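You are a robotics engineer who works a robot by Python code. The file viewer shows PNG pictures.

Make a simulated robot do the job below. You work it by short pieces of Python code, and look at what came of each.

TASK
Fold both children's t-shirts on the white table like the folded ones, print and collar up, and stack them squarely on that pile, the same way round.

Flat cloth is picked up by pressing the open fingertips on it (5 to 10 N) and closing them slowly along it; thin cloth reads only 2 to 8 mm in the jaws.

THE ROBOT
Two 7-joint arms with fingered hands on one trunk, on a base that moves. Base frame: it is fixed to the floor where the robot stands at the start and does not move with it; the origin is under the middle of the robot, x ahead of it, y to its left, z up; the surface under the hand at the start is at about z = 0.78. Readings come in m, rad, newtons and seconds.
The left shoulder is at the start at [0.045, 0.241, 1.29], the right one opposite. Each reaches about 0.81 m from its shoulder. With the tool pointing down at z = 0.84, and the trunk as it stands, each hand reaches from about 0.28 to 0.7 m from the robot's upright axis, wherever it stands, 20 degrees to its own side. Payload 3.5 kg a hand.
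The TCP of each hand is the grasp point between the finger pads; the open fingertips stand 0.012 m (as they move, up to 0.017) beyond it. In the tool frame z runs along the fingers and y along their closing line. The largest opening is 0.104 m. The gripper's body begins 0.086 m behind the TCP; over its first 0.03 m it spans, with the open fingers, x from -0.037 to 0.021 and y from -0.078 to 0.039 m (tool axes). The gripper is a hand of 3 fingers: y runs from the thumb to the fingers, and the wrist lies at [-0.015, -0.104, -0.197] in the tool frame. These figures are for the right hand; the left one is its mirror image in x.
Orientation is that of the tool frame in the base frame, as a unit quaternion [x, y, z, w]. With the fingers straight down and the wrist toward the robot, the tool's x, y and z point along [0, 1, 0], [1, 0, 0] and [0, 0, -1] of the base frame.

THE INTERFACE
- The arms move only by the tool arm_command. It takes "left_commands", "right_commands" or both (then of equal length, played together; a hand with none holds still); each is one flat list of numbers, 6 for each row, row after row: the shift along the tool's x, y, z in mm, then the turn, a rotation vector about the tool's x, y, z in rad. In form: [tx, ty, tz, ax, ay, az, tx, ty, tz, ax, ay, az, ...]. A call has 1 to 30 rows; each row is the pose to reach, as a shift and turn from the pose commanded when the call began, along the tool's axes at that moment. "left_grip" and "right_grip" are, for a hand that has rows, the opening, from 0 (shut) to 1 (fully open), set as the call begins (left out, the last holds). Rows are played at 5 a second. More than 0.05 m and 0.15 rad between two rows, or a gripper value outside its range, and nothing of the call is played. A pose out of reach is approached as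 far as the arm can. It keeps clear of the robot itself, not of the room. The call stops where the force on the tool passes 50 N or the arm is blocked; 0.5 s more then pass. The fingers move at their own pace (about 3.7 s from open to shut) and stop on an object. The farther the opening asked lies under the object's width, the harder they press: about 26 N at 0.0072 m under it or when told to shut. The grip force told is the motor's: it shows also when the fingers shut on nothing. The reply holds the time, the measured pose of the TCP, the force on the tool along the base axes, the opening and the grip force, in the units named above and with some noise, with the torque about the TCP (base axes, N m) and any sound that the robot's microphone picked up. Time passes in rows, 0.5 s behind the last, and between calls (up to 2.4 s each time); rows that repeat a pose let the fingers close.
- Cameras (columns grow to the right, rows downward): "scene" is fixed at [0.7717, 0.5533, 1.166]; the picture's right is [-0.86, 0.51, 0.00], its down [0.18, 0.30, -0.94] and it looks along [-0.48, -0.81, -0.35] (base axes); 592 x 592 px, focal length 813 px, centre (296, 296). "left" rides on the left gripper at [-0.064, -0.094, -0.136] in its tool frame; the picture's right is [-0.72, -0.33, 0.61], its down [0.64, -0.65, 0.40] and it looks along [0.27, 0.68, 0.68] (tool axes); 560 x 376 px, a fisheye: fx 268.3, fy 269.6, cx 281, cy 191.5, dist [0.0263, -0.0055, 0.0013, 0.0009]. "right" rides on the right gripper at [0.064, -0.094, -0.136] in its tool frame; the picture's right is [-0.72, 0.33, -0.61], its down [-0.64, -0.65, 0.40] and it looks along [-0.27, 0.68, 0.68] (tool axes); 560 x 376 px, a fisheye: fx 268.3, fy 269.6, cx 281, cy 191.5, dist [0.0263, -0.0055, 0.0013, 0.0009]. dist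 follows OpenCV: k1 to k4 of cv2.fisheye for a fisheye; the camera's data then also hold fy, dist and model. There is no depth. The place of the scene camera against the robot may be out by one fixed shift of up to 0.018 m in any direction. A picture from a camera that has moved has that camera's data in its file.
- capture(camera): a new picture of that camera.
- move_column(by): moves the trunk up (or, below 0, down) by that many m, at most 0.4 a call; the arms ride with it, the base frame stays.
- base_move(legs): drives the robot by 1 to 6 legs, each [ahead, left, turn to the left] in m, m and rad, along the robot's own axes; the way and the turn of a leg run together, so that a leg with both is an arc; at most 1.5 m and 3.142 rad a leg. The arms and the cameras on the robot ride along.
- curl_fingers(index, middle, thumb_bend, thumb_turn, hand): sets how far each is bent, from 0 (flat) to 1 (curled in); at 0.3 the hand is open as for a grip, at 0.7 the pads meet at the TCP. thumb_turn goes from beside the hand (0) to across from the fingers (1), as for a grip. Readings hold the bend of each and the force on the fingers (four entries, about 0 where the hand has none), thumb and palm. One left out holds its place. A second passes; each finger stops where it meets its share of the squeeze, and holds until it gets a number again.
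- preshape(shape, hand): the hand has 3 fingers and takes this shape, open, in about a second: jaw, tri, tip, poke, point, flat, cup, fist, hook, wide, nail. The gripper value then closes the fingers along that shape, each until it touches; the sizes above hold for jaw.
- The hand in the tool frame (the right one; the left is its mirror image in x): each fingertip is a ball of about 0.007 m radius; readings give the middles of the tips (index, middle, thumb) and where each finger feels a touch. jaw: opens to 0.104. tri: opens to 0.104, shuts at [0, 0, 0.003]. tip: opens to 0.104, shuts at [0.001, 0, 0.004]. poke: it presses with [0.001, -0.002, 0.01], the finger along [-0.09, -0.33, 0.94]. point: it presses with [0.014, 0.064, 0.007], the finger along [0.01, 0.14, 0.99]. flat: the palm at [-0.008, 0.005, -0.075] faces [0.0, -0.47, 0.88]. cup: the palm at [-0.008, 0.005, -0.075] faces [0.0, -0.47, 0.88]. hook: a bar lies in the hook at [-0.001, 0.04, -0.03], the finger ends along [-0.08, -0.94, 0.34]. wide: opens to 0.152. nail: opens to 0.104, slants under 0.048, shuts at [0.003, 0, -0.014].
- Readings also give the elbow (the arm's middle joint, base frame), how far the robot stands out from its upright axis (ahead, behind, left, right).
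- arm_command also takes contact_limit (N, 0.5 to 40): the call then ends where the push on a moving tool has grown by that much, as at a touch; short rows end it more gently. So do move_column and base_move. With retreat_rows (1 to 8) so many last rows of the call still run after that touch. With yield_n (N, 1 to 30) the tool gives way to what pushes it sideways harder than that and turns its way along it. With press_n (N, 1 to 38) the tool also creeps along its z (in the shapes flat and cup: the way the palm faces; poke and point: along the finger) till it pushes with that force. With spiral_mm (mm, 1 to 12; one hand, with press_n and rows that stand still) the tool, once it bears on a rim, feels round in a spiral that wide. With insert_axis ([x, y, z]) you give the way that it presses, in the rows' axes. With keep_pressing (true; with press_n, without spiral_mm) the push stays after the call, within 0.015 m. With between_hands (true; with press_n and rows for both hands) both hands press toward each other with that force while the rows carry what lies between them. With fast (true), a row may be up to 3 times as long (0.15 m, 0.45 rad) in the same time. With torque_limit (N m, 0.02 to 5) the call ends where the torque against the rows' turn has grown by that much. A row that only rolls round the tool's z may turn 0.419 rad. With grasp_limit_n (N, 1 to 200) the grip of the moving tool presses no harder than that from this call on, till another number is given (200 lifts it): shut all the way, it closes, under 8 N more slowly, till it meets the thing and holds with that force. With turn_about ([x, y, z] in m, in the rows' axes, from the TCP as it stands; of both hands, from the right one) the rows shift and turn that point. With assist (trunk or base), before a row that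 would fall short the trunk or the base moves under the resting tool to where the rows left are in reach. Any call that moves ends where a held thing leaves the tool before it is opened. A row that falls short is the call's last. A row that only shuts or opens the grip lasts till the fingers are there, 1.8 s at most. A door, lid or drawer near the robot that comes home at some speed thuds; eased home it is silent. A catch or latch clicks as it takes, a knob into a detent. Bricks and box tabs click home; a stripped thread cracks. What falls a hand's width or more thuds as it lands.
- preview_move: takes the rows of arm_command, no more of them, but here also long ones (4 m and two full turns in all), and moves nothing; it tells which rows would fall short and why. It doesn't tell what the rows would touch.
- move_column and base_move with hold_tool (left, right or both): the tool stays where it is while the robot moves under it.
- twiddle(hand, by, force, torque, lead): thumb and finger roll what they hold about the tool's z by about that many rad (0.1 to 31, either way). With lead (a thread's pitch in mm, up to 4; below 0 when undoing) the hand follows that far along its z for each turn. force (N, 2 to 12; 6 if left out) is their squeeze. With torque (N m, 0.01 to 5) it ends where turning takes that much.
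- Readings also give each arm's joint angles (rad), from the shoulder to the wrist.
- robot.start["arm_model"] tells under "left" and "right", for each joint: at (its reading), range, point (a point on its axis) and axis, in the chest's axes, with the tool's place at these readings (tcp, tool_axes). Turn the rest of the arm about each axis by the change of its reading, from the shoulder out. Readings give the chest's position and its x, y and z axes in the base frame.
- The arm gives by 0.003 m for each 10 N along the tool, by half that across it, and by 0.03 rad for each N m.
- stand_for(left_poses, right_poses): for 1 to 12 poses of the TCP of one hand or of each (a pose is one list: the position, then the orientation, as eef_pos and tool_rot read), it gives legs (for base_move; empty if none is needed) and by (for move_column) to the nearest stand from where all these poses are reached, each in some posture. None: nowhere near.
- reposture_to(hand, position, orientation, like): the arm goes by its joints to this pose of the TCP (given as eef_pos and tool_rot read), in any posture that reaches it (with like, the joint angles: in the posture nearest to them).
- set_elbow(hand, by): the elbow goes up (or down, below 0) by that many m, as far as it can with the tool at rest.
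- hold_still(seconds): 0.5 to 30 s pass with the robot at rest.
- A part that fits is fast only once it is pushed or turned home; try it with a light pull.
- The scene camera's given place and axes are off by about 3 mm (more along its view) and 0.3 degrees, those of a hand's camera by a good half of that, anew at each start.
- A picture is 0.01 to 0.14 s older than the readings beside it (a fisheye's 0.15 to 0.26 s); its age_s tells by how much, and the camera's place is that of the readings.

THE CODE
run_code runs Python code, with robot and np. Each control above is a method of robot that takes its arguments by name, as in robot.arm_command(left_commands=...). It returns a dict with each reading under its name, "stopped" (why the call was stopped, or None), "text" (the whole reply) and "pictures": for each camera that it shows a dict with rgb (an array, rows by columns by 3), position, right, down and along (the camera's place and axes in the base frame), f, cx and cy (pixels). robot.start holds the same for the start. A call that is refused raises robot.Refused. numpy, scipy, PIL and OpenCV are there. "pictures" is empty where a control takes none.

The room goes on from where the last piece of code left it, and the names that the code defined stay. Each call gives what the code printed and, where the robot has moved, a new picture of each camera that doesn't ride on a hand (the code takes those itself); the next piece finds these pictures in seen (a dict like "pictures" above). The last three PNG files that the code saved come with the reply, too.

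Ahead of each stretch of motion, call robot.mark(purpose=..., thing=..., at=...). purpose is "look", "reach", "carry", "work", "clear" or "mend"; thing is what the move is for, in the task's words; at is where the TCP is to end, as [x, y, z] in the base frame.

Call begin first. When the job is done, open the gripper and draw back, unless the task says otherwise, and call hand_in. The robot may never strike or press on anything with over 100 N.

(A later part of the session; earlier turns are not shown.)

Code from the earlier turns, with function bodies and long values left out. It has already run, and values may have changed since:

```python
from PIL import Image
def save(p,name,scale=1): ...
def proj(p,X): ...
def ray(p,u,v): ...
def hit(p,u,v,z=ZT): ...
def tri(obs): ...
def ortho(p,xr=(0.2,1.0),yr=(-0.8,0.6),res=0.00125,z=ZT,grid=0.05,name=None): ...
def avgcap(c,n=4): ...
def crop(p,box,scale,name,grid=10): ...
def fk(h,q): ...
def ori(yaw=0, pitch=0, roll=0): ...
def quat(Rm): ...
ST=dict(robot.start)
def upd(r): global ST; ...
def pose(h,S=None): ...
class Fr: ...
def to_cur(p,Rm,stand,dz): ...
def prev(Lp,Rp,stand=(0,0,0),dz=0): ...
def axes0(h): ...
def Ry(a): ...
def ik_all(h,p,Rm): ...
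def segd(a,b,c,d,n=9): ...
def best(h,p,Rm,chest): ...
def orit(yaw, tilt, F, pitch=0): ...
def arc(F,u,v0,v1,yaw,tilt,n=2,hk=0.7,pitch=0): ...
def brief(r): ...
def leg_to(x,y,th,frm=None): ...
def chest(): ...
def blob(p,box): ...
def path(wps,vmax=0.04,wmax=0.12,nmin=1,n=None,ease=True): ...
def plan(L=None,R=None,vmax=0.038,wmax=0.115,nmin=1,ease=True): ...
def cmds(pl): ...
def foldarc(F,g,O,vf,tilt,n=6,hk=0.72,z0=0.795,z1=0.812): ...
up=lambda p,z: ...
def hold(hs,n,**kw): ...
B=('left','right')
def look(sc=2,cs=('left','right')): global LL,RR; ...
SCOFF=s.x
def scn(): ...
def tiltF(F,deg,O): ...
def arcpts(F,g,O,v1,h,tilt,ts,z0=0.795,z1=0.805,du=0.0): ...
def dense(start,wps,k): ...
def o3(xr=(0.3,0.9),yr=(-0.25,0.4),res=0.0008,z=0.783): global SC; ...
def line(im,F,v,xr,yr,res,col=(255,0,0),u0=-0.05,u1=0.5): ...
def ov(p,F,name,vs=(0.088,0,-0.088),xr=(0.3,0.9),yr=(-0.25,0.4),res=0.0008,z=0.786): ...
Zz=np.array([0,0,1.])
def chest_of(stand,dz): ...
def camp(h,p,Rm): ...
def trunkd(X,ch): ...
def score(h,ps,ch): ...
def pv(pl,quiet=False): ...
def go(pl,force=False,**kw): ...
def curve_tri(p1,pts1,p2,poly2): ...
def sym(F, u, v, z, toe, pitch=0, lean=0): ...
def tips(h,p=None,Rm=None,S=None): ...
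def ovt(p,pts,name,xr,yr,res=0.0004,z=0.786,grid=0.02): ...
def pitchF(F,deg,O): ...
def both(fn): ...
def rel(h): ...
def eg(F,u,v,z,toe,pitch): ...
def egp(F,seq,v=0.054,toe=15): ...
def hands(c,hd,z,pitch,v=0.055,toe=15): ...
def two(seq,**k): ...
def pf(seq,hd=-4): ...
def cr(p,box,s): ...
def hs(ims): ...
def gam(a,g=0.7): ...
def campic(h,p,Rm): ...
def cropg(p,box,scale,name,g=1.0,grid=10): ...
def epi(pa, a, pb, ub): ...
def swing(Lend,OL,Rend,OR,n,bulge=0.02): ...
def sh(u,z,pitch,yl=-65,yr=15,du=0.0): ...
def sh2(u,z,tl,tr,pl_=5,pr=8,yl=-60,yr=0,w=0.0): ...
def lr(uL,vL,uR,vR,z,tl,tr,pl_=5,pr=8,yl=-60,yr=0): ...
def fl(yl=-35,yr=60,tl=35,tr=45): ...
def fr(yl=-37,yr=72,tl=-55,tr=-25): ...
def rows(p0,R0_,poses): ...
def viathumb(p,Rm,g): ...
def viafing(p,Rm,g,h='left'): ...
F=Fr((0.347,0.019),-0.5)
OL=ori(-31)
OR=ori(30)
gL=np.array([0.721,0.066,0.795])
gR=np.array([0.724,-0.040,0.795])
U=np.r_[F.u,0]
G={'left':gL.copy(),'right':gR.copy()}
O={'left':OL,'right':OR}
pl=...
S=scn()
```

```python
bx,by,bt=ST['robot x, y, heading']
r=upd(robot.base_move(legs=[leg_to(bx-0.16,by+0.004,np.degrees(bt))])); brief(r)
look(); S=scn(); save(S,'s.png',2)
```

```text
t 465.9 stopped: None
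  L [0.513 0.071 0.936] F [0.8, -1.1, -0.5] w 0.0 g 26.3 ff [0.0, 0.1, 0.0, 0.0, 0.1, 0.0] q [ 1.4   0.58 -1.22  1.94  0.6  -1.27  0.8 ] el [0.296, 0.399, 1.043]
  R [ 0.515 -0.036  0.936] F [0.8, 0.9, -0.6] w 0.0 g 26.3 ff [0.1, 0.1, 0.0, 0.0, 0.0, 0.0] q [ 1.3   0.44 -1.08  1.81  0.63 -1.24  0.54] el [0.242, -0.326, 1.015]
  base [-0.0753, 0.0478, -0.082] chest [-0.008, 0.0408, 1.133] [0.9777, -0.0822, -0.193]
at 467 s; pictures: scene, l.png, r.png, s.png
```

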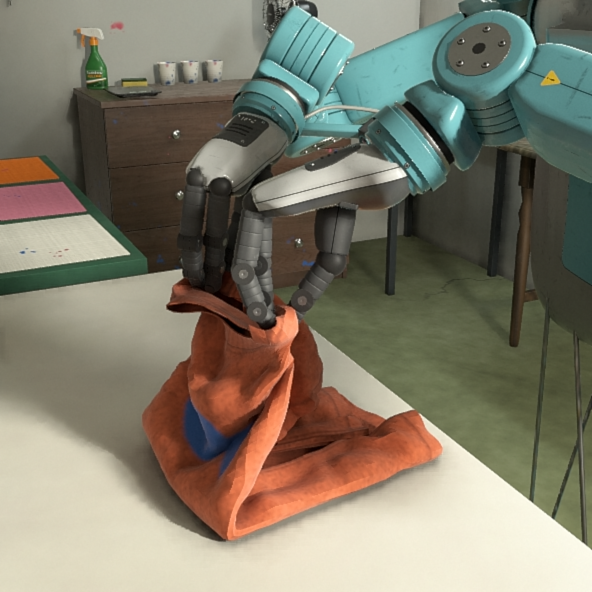

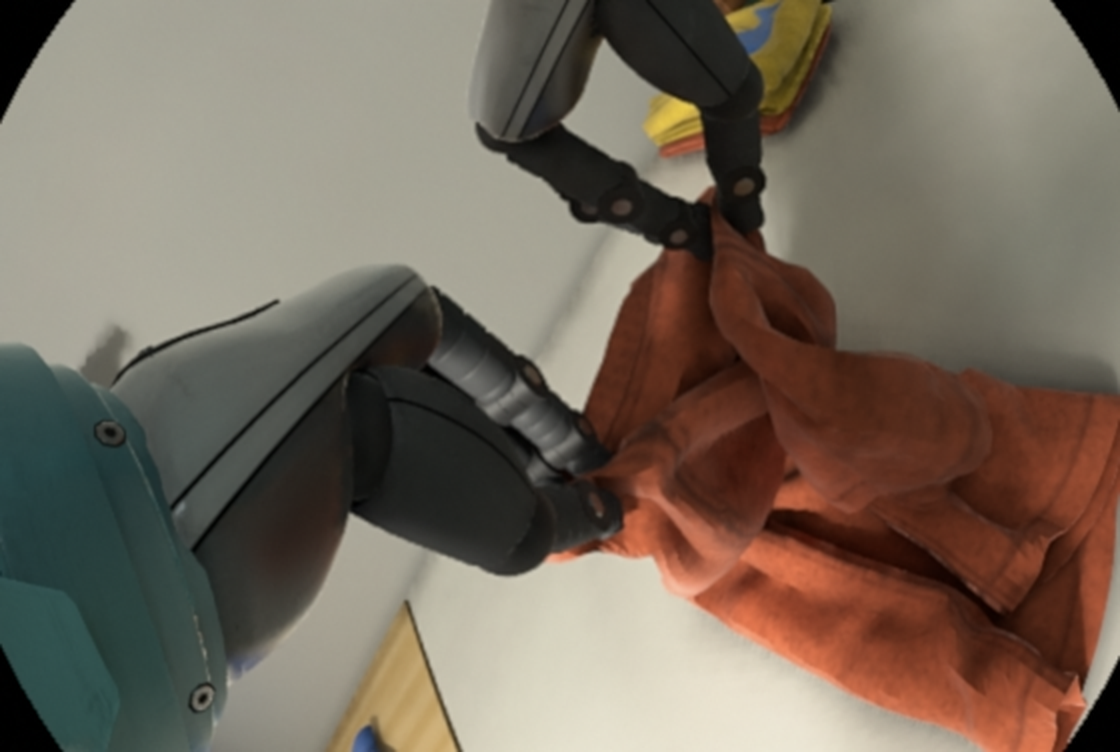

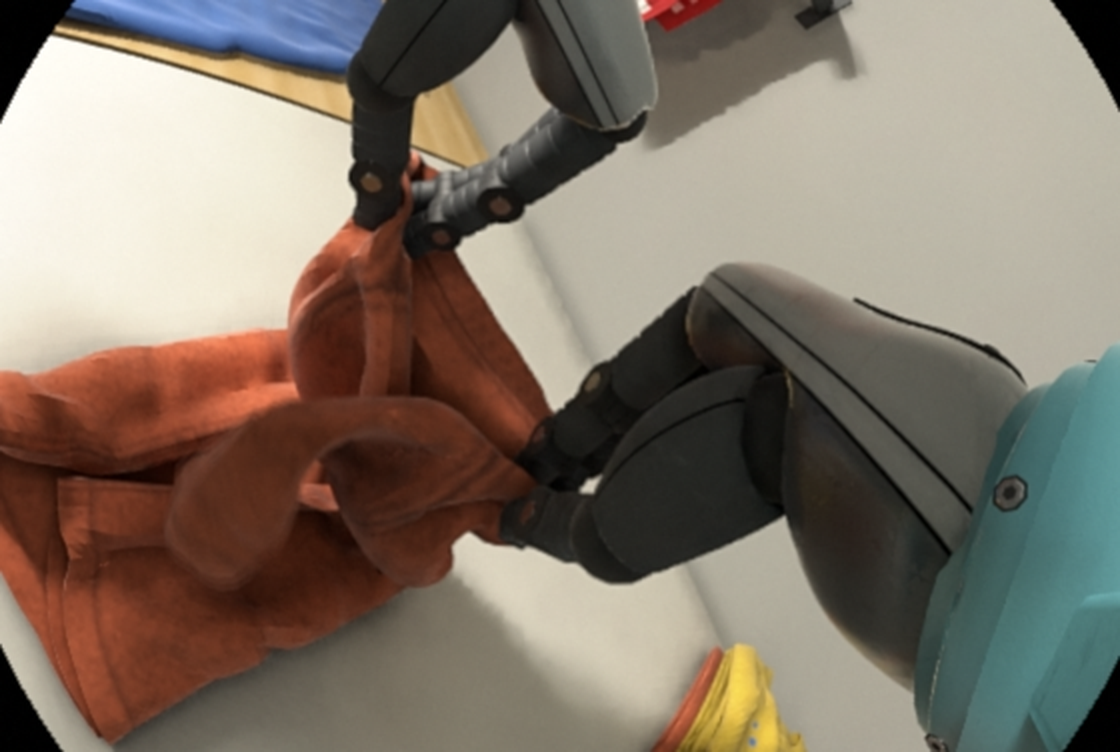

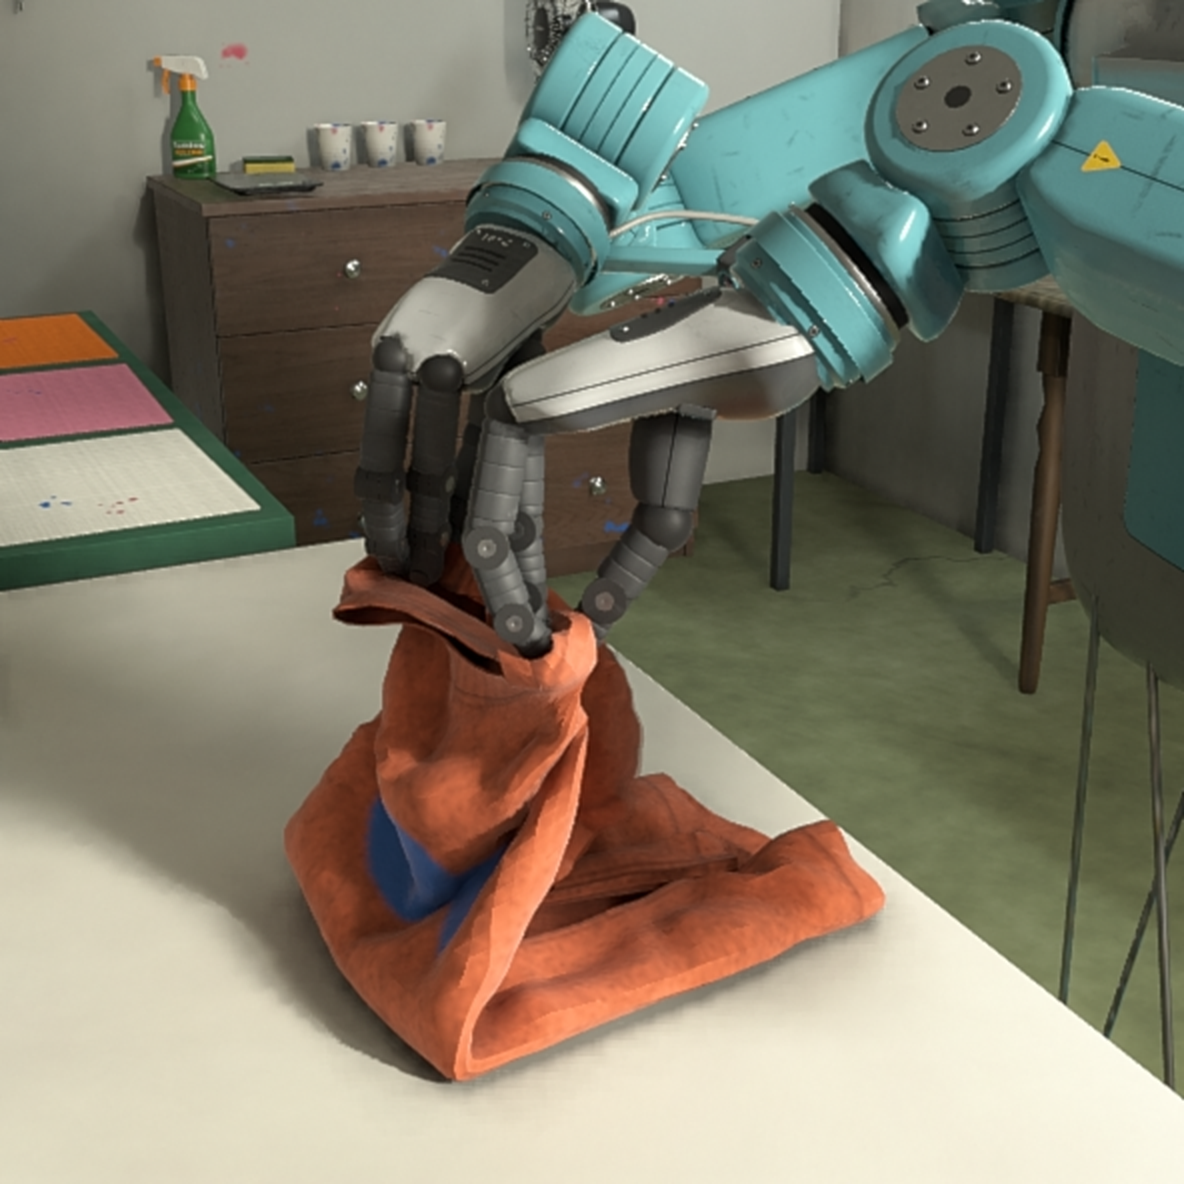

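```python
LL=avgcap('left',5); RR=avgcap('right',5); S=avgcap('scene',3); S['position']=S['position']+SCOFF
cropg(LL,(310,100,560,360),4,'l.png',g=0.7)
cropg(RR,(10,110,280,380),4,'r.png',g=0.7)
cropg(S,(130,270,450,550),3,'s.png',g=0.75)
for a_,b_ in [((493,215),(88,270)),((480,236),(84,260)),((485,190),(115,293)),((425,254),(125,205))]:
    print(tri([(LL,*a_),(RR,*b_)]))
print(LL['position'],RR['position'])
```

```text
(array([ 0.426, -0.001,  0.86 ]), [np.float64(0.0014989941818076857), np.float64(0.0014989941818076523)])
(array([0.435, 0.01 , 0.841]), [np.float64(0.0009431340064995297), np.float64(0.0009431340064995278)])
(array([ 0.438, -0.02 ,  0.855]), [np.float64(0.0016580860625362386), np.float64(0.0016580860625362006)])
(array([0.469, 0.036, 0.858]), [np.float64(0.0037382100679381317), np.float64(0.003738210067938144)])
[0.366 0.065 1.035] [ 0.368 -0.027  1.034]
at 468 s; pictures: l.png, r.png, s.png
```

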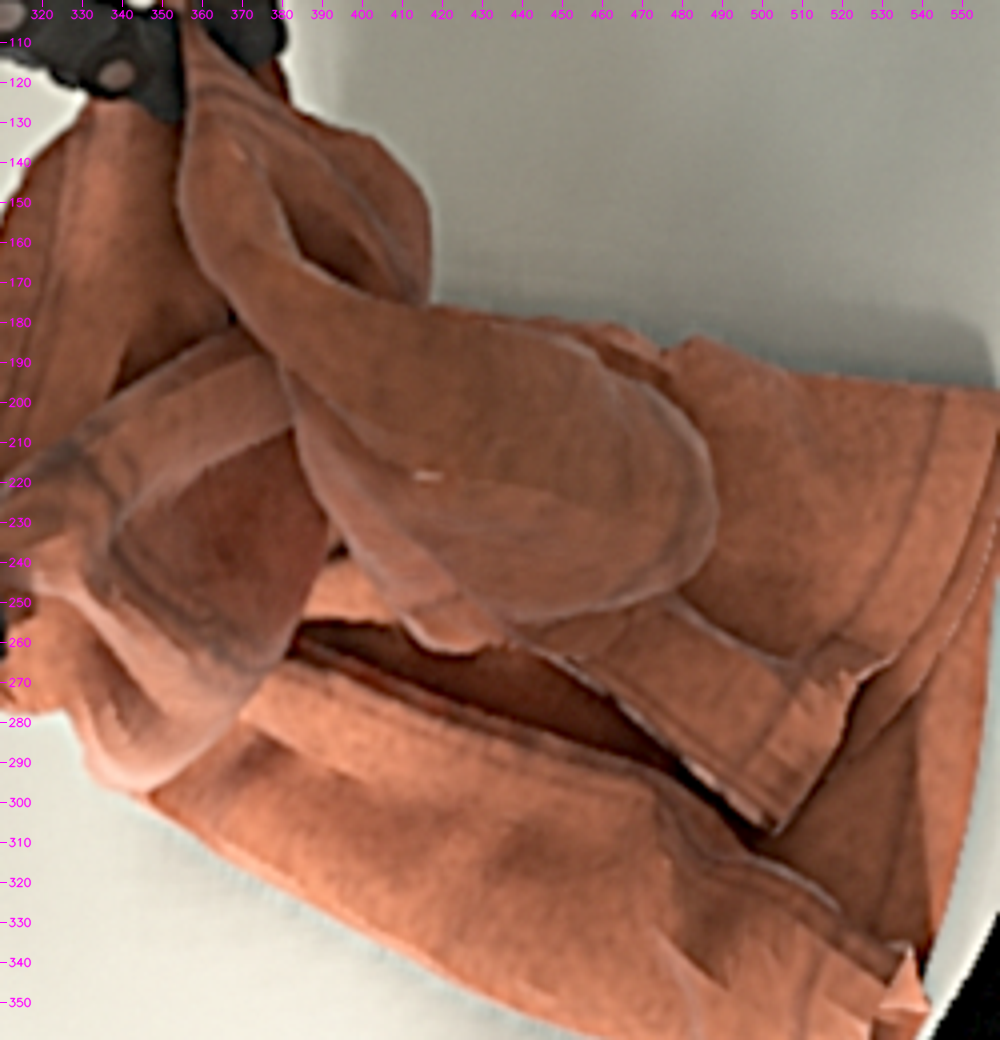

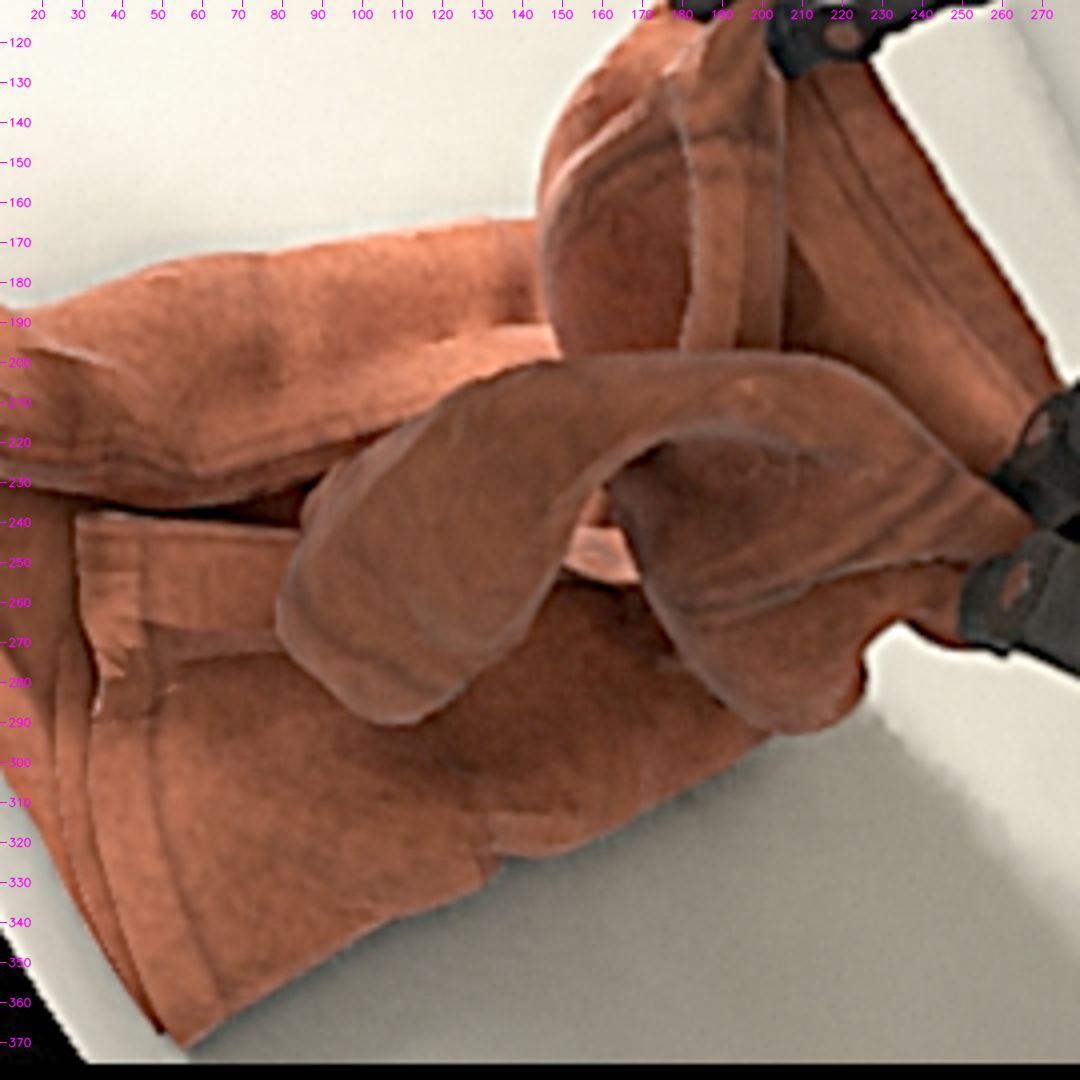

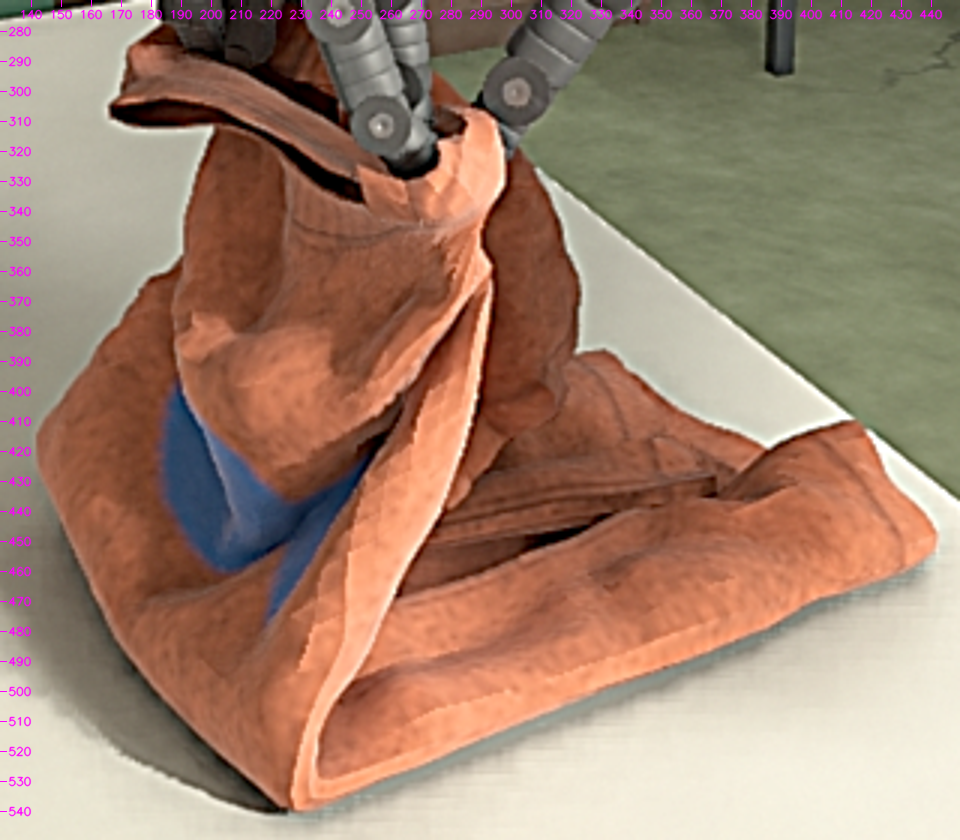

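```python
Y0={'left':0.071,'right':-0.036}
def hp(h,x,dy,z,p): return (np.array([x,Y0[h]+dy,z]),pitchF(F,p,O[h]))
pl={h:path([pose(h)]+[hp(h,0.506,0.03,0.915,18),hp(h,0.492,0.042,0.886,22),hp(h,0.462,0.022,0.862,28)],n=9) for h in B}
r=go(pl)
look(); S=scn(); cropg(S,(130,270,480,570),3,'s.png',g=0.75)
```

```text
t 470.7 stopped: None
  L [0.462 0.093 0.862] F [0.8, -1.2, -0.4] w 0.0 g 25.8 ff [0.1, 0.0, 0.1, 0.0, 0.1, 0.0] q [ 1.1   0.7  -1.32  2.18  0.04 -1.22  0.97] el [0.245, 0.435, 0.981]
  R [ 0.462 -0.014  0.862] F [1.3, 0.3, -1.0] w 0.0 g 25.8 ff [0.0, 0.0, 0.0, 0.0, 0.1, 0.0] q [ 1.02  0.48 -1.21  2.04  0.07 -1.15  0.75] el [0.193, -0.334, 0.947]
  base [-0.0772, 0.0456, -0.079] chest [-0.0082, 0.0411, 1.1331] [0.9777, -0.0822, -0.1933]
at 471 s; pictures: scene, l.png, r.png, s.png
```

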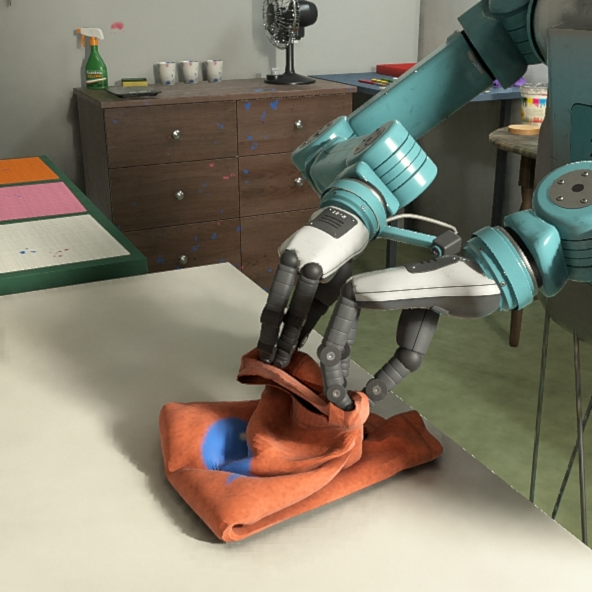

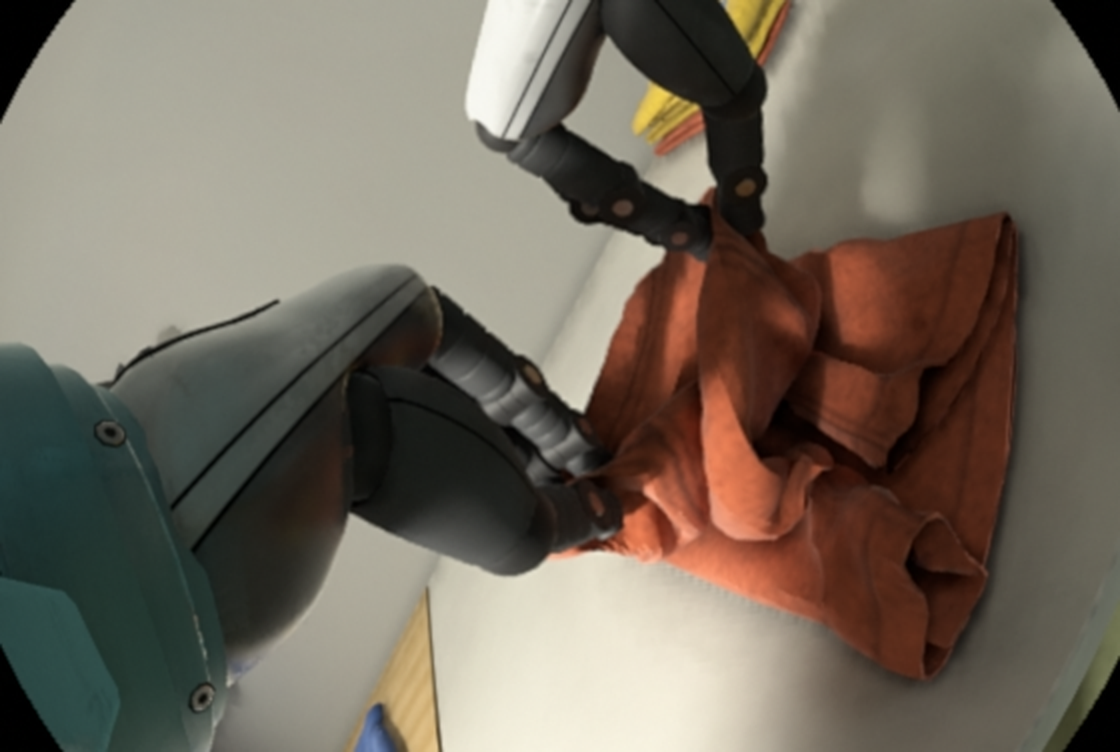

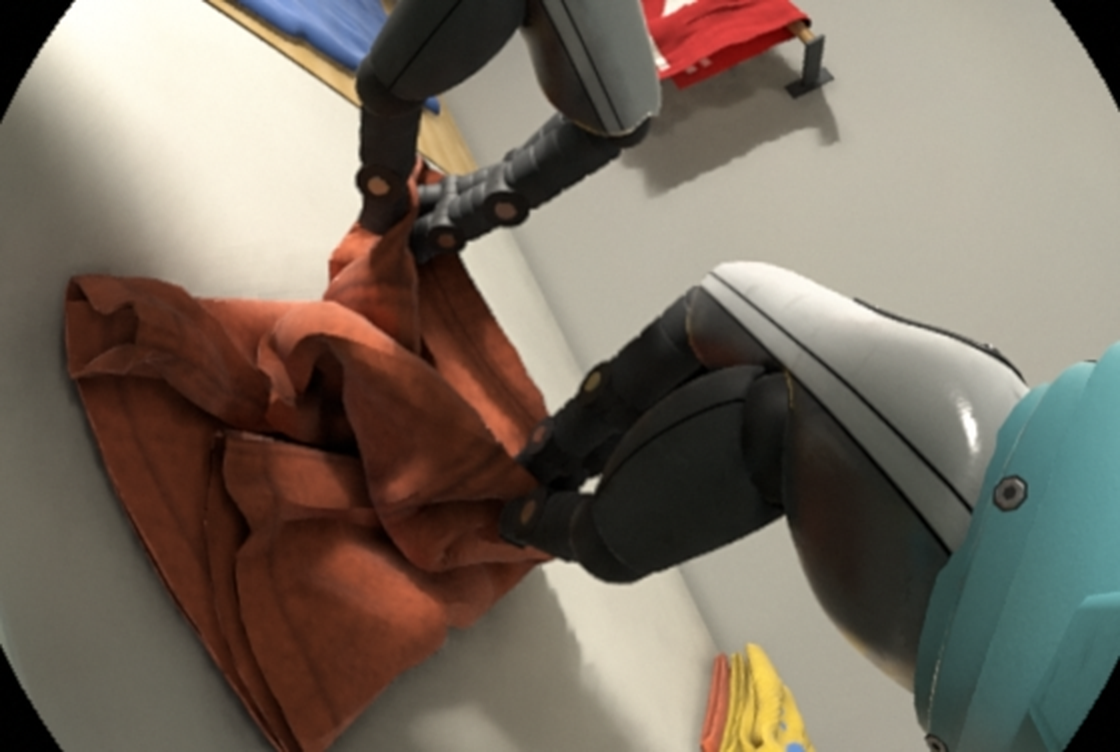

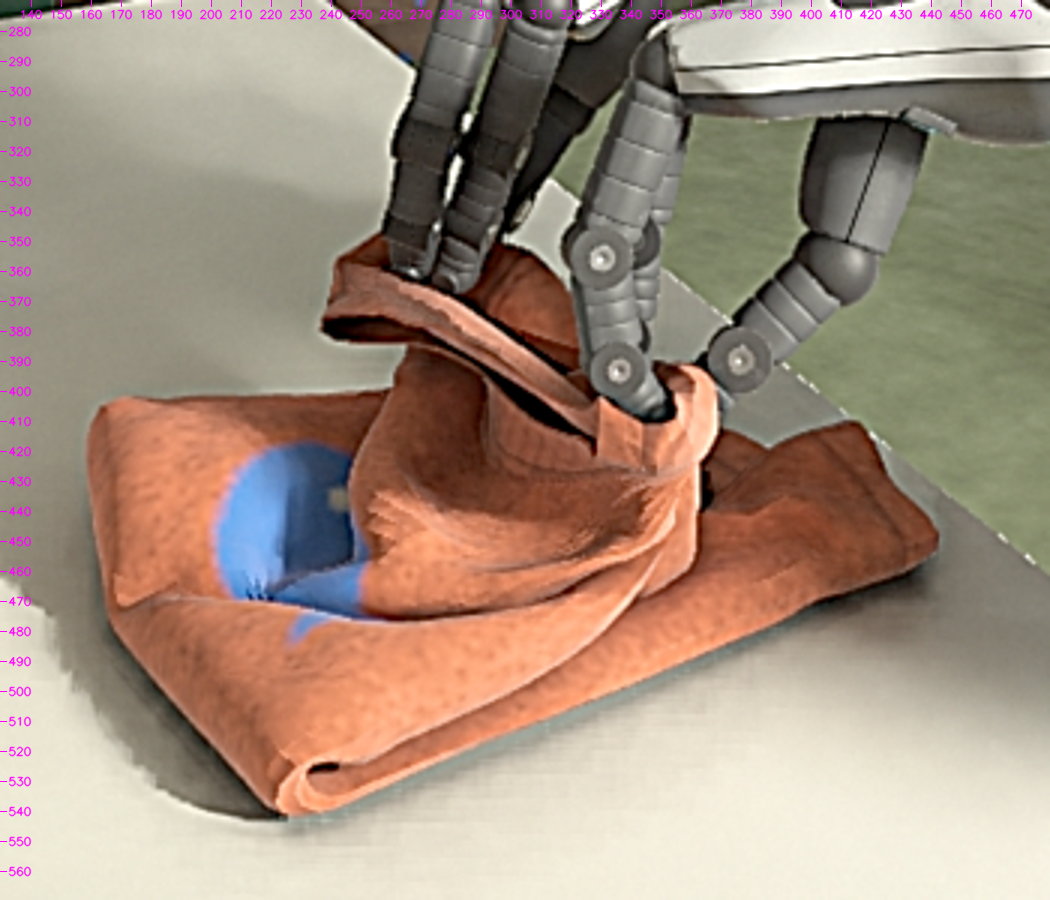

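```python
pl={h:path([pose(h)]+[hp(h,0.436,0.006,0.846,32),hp(h,0.418,0.0,0.826,36)],n=6) for h in B}
r=go(pl)
look(); S=scn(); cropg(S,(130,270,480,570),3,'s.png',g=0.75)
print(hit(S,225,541,0.782))
```

```text
t 472.4 stopped: None
  L [0.418 0.071 0.826] F [0.8, -1.5, 0.7] w 0.0 g 26.5 ff [0.1, 0.0, 0.0, 0.0, 0.1, 0.0] q [ 0.92  0.63 -1.44  2.21 -0.39 -1.3   1.06] el [0.219, 0.417, 0.935]
  R [ 0.417 -0.035  0.826] F [1.4, 0.0, -0.2] w 0.0 g 26.3 ff [0.0, 0.0, 0.0, 0.1, 0.1, 0.1] q [ 0.82  0.6  -1.28  2.16 -0.31 -1.08  0.87] el [0.139, -0.362, 0.919]
  base [-0.0772, 0.0455, -0.079] chest [-0.008, 0.041, 1.1327] [0.9776, -0.0822, -0.1938]
[0.58  0.104 0.782]
at 473 s; pictures: scene, l.png, r.png, s.png
```

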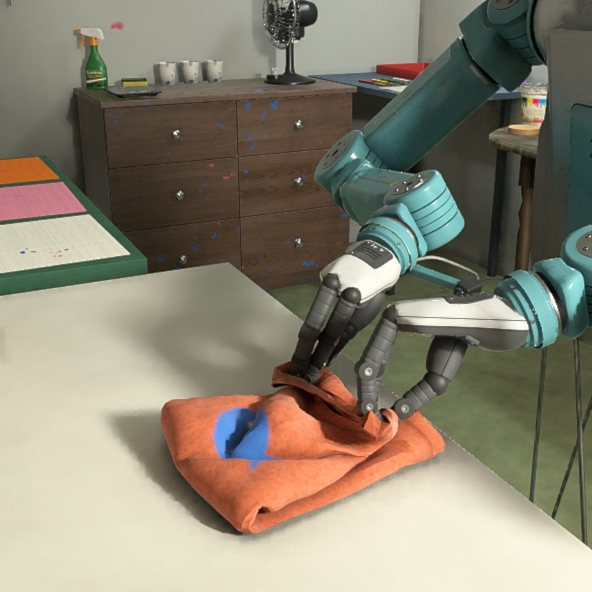

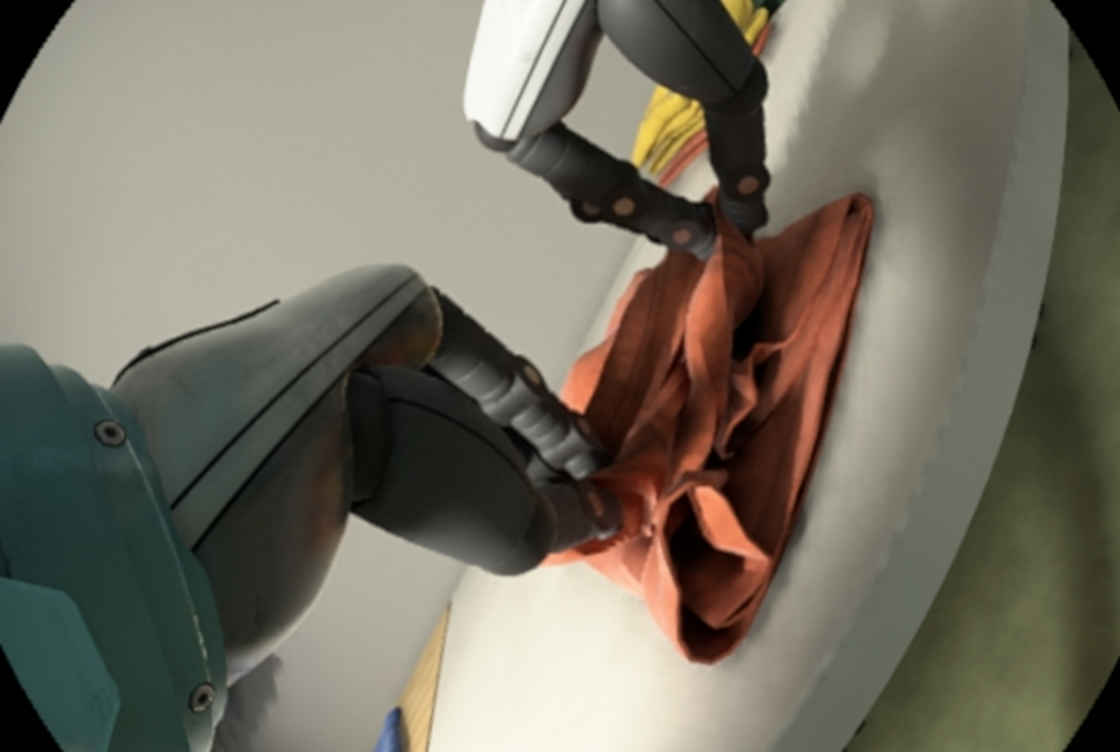

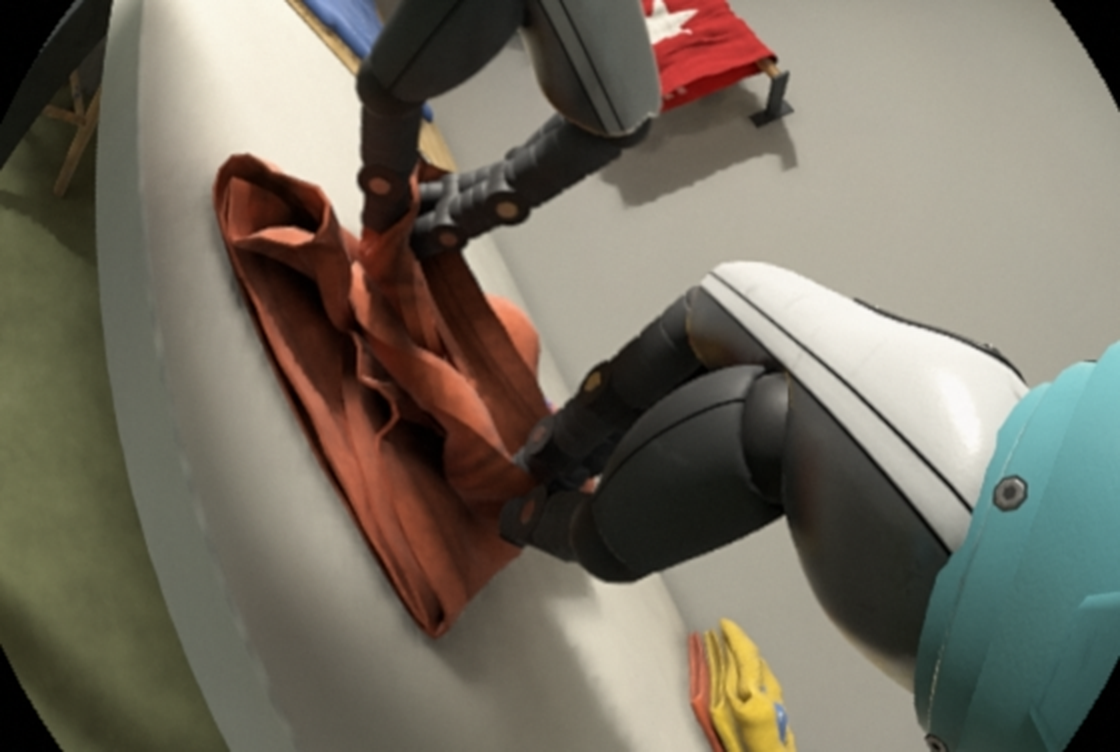

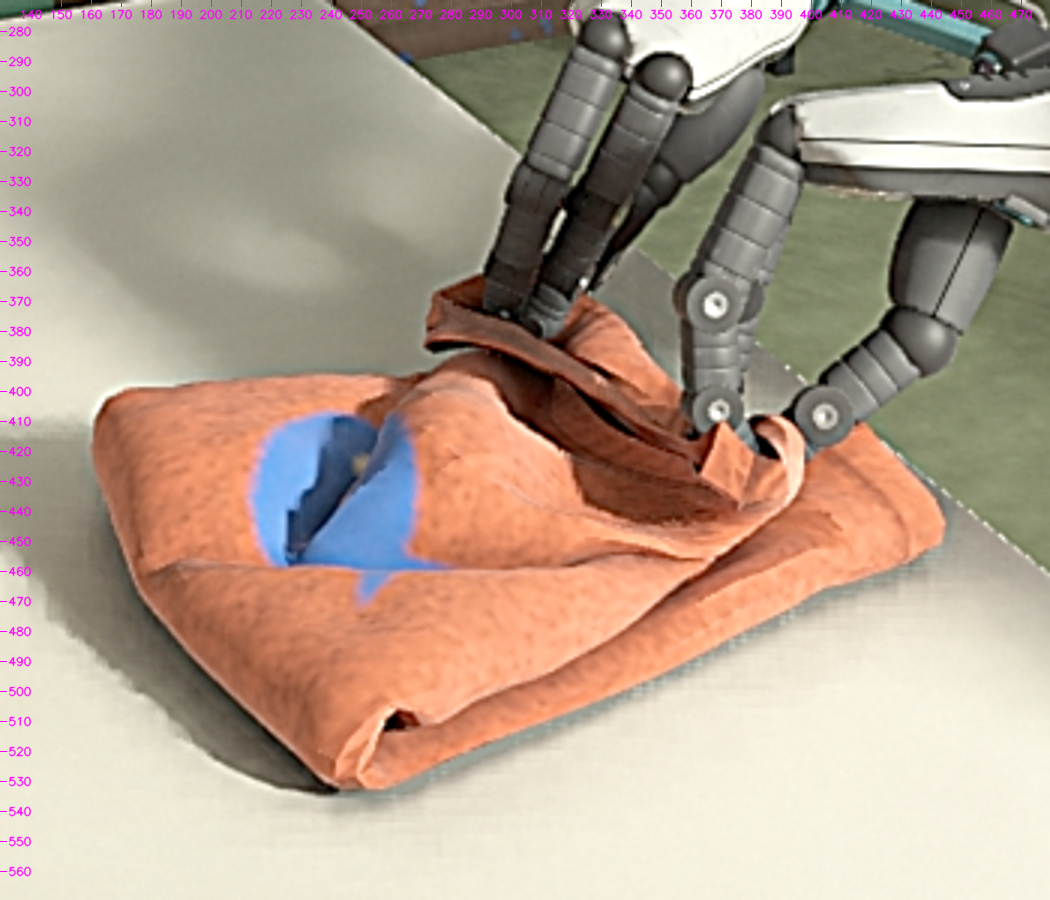

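```python
robot.mark(purpose='clear',thing='orange t-shirt, collar end',at=[0.39,0.10,0.89])
def rel(h):
    sg=1 if h=='left' else -1; dz=0.004 if h=='left' else 0.0
    a=[hp(h,x,0,z+dz*k,p) for x,z,p,k in [(0.417,0.826,33,0.3),(0.412,0.825,29,0.6),(0.405,0.823,25,1)]]
    return a+dense(a[-1],[hp(h,x,sg*dv,z+dz,p) for x,dv,z,p in [(0.382,0.003,0.820,18),(0.360,0.007,0.819,15),(0.356,0.014,0.845,15),(0.39,0.03,0.892,12)]],3)
r=go({h:rel(h) for h in B},left_grip=0.17,right_grip=0.17)
look(); S=scn(); cropg(S,(130,270,480,570),3,'s.png',g=0.75)
```

```text
t 476.9 stopped: None
  L [0.39  0.101 0.896] F [0.2, -0.7, -0.9] w 0.0189 g 0.1 ff [0.0, 0.0, 0.0, 0.0, 0.0, 0.0] q [ 1.15  0.71 -1.16  2.38  0.49 -1.5   0.93] el [0.253, 0.438, 0.996]
  R [ 0.39  -0.067  0.893] F [0.9, -0.2, -0.6] w 0.0185 g 0.1 ff [0.0, 0.1, 0.0, 0.1, 0.1, 0.1] q [ 1.1   0.67 -1.09  2.3   0.55 -1.38  0.74] el [0.183, -0.386, 0.985]
  base [-0.0772, 0.0455, -0.079] chest [-0.0083, 0.0409, 1.133] [0.9777, -0.0822, -0.1933]
at 477 s; pictures: scene, l.png, r.png, s.png
```

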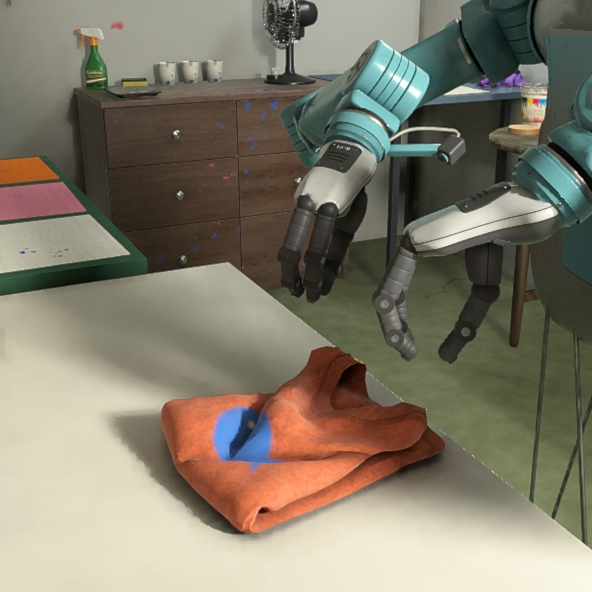

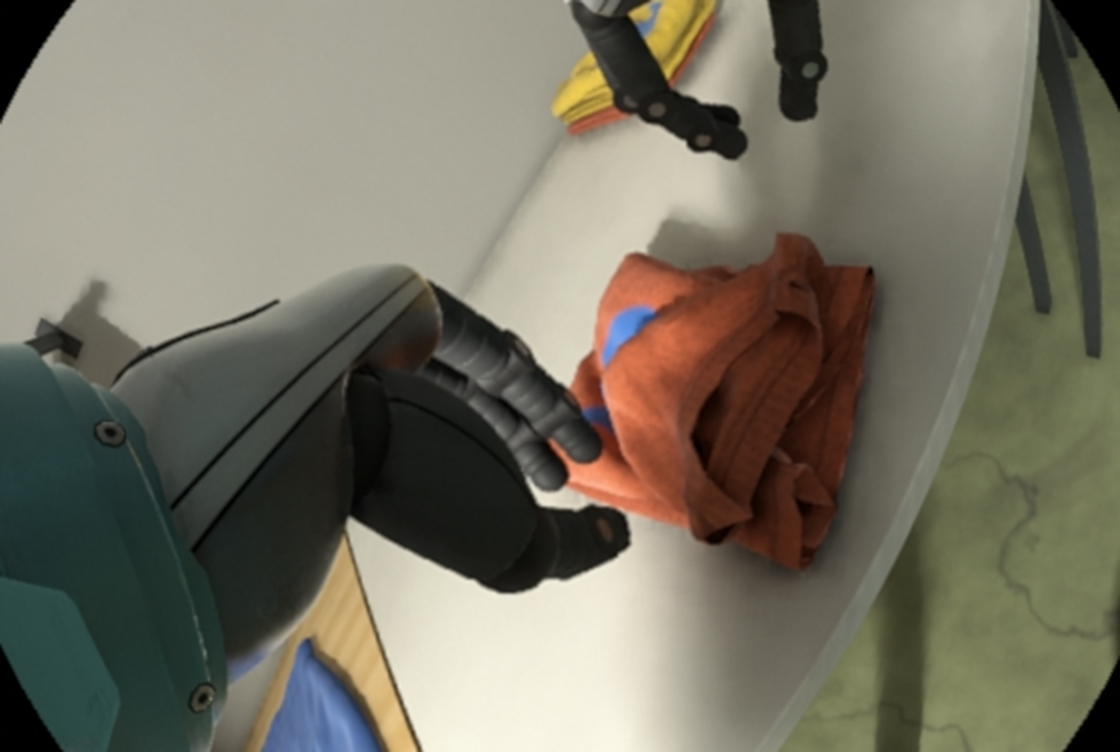

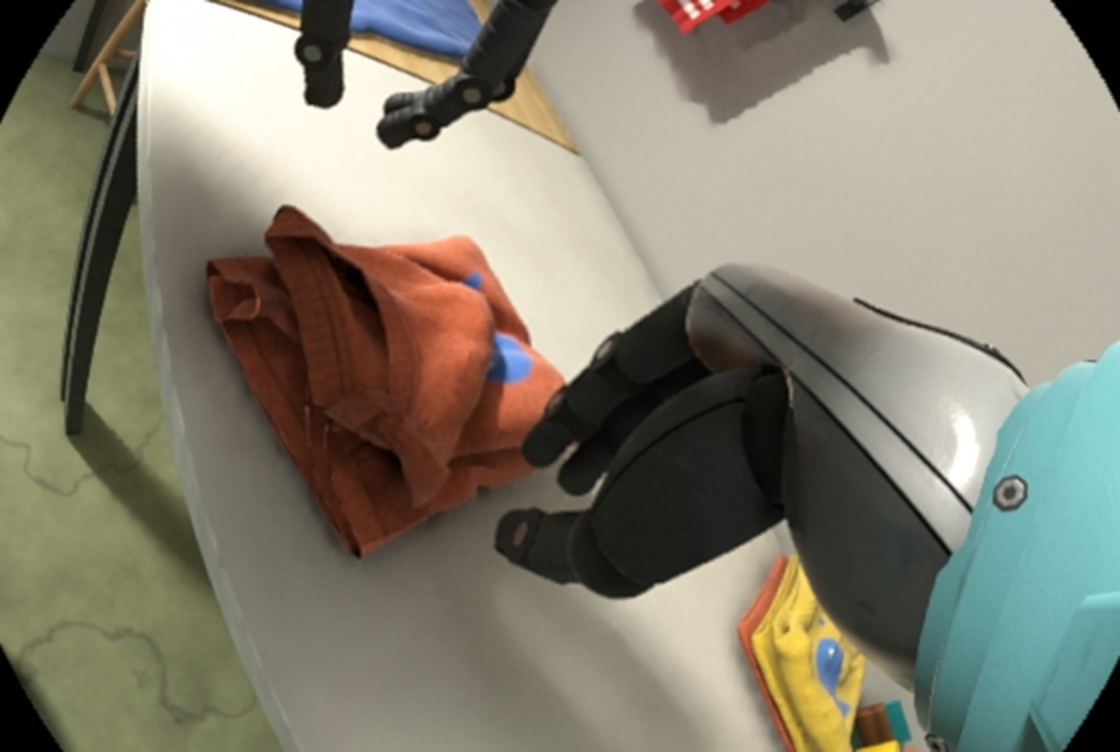

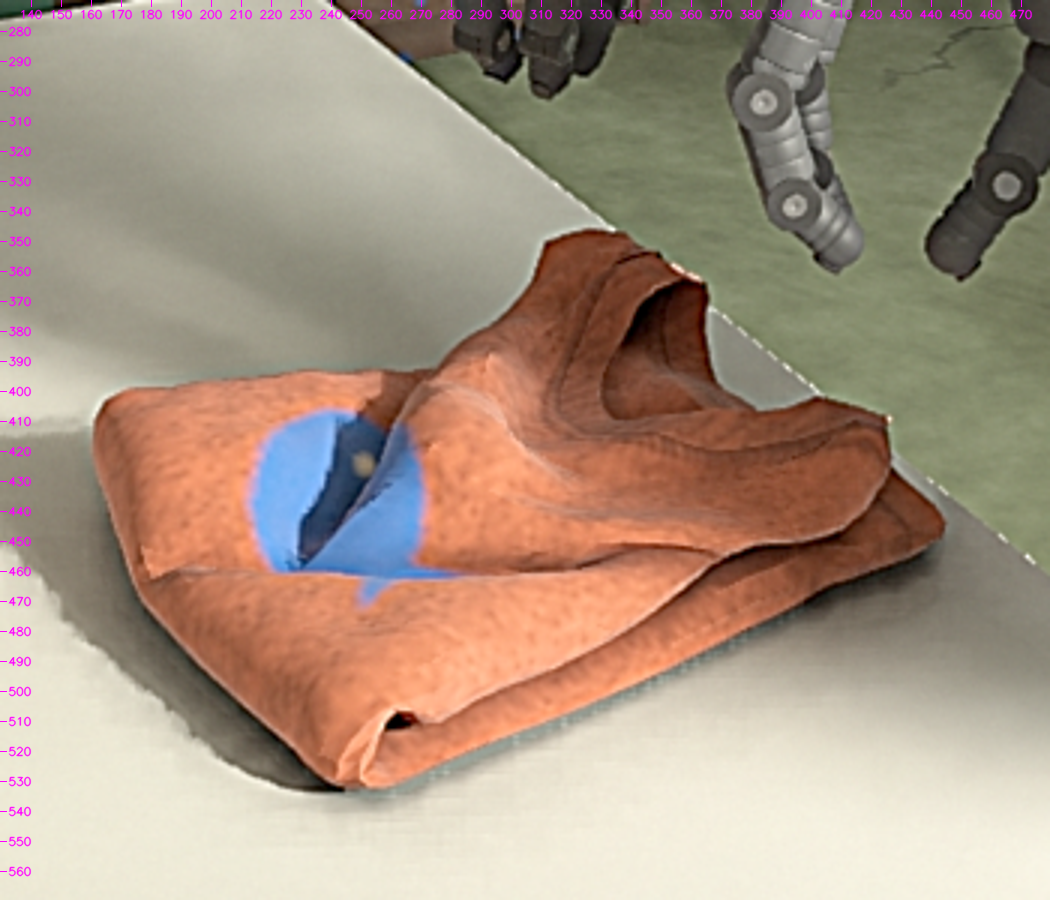

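```python
LL=avgcap('left',5); RR=avgcap('right',5); S=avgcap('scene',3); S['position']=S['position']+SCOFF
cropg(LL,(265,100,455,300),5,'l.png',g=0.7)
cropg(RR,(90,90,300,290),5,'r.png',g=0.7)
Image.fromarray(np.hstack([ovt(p,[],None,(0.32,0.64),(-0.11,0.15),res=0.0007,z=0.805,grid=0.05) for p in (LL,RR,S)])).save('a.png')
for nm,obs in dict(rsh=[(S,312,350),(LL,389,118),(RR,209,252)],lsh=[(S,425,410),(LL,358,268),(RR,138,108)],rfold=[(S,163,405),(LL,317,127)],lfold=[(S,258,508),(RR,233,119)],rcollar=[(S,363,364),(LL,407,155),(RR,166,207)]).items(): print(nm,tri(obs))
print(hit(LL,436,134,0.786),hit(RR,180,277,0.786),hit(RR,104,132,0.79),hit(S,244,532,0.783))
```

```text
rsh (array([ 0.405, -0.051,  0.831]), [np.float64(0.005368310878646993), np.float64(0.008720333528023205), np.float64(0.011312585740428172)])
lsh (array([0.383, 0.093, 0.829]), [np.float64(0.003037302547172304), np.float64(0.002601604111795597), np.float64(0.00192185482919946)])
rfold (array([ 0.56 , -0.06 ,  0.812]), [np.float64(0.0009469289857156305), np.float64(0.0009469289857154742)])
lfold (array([0.554, 0.108, 0.804]), [np.float64(0.00020600273817668294), np.float64(0.00020600273817665733)])
rcollar (array([ 0.376, -0.007,  0.83 ]), [np.float64(0.00250029689985627), np.float64(0.0027627914063371793), np.float64(0.004753550461030035)])
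[ 0.385 -0.062  0.786] [ 0.383 -0.06   0.786] [0.36  0.094 0.79 ] [0.564 0.103 0.783]
at 477 s; pictures: l.png, r.png, a.png
```

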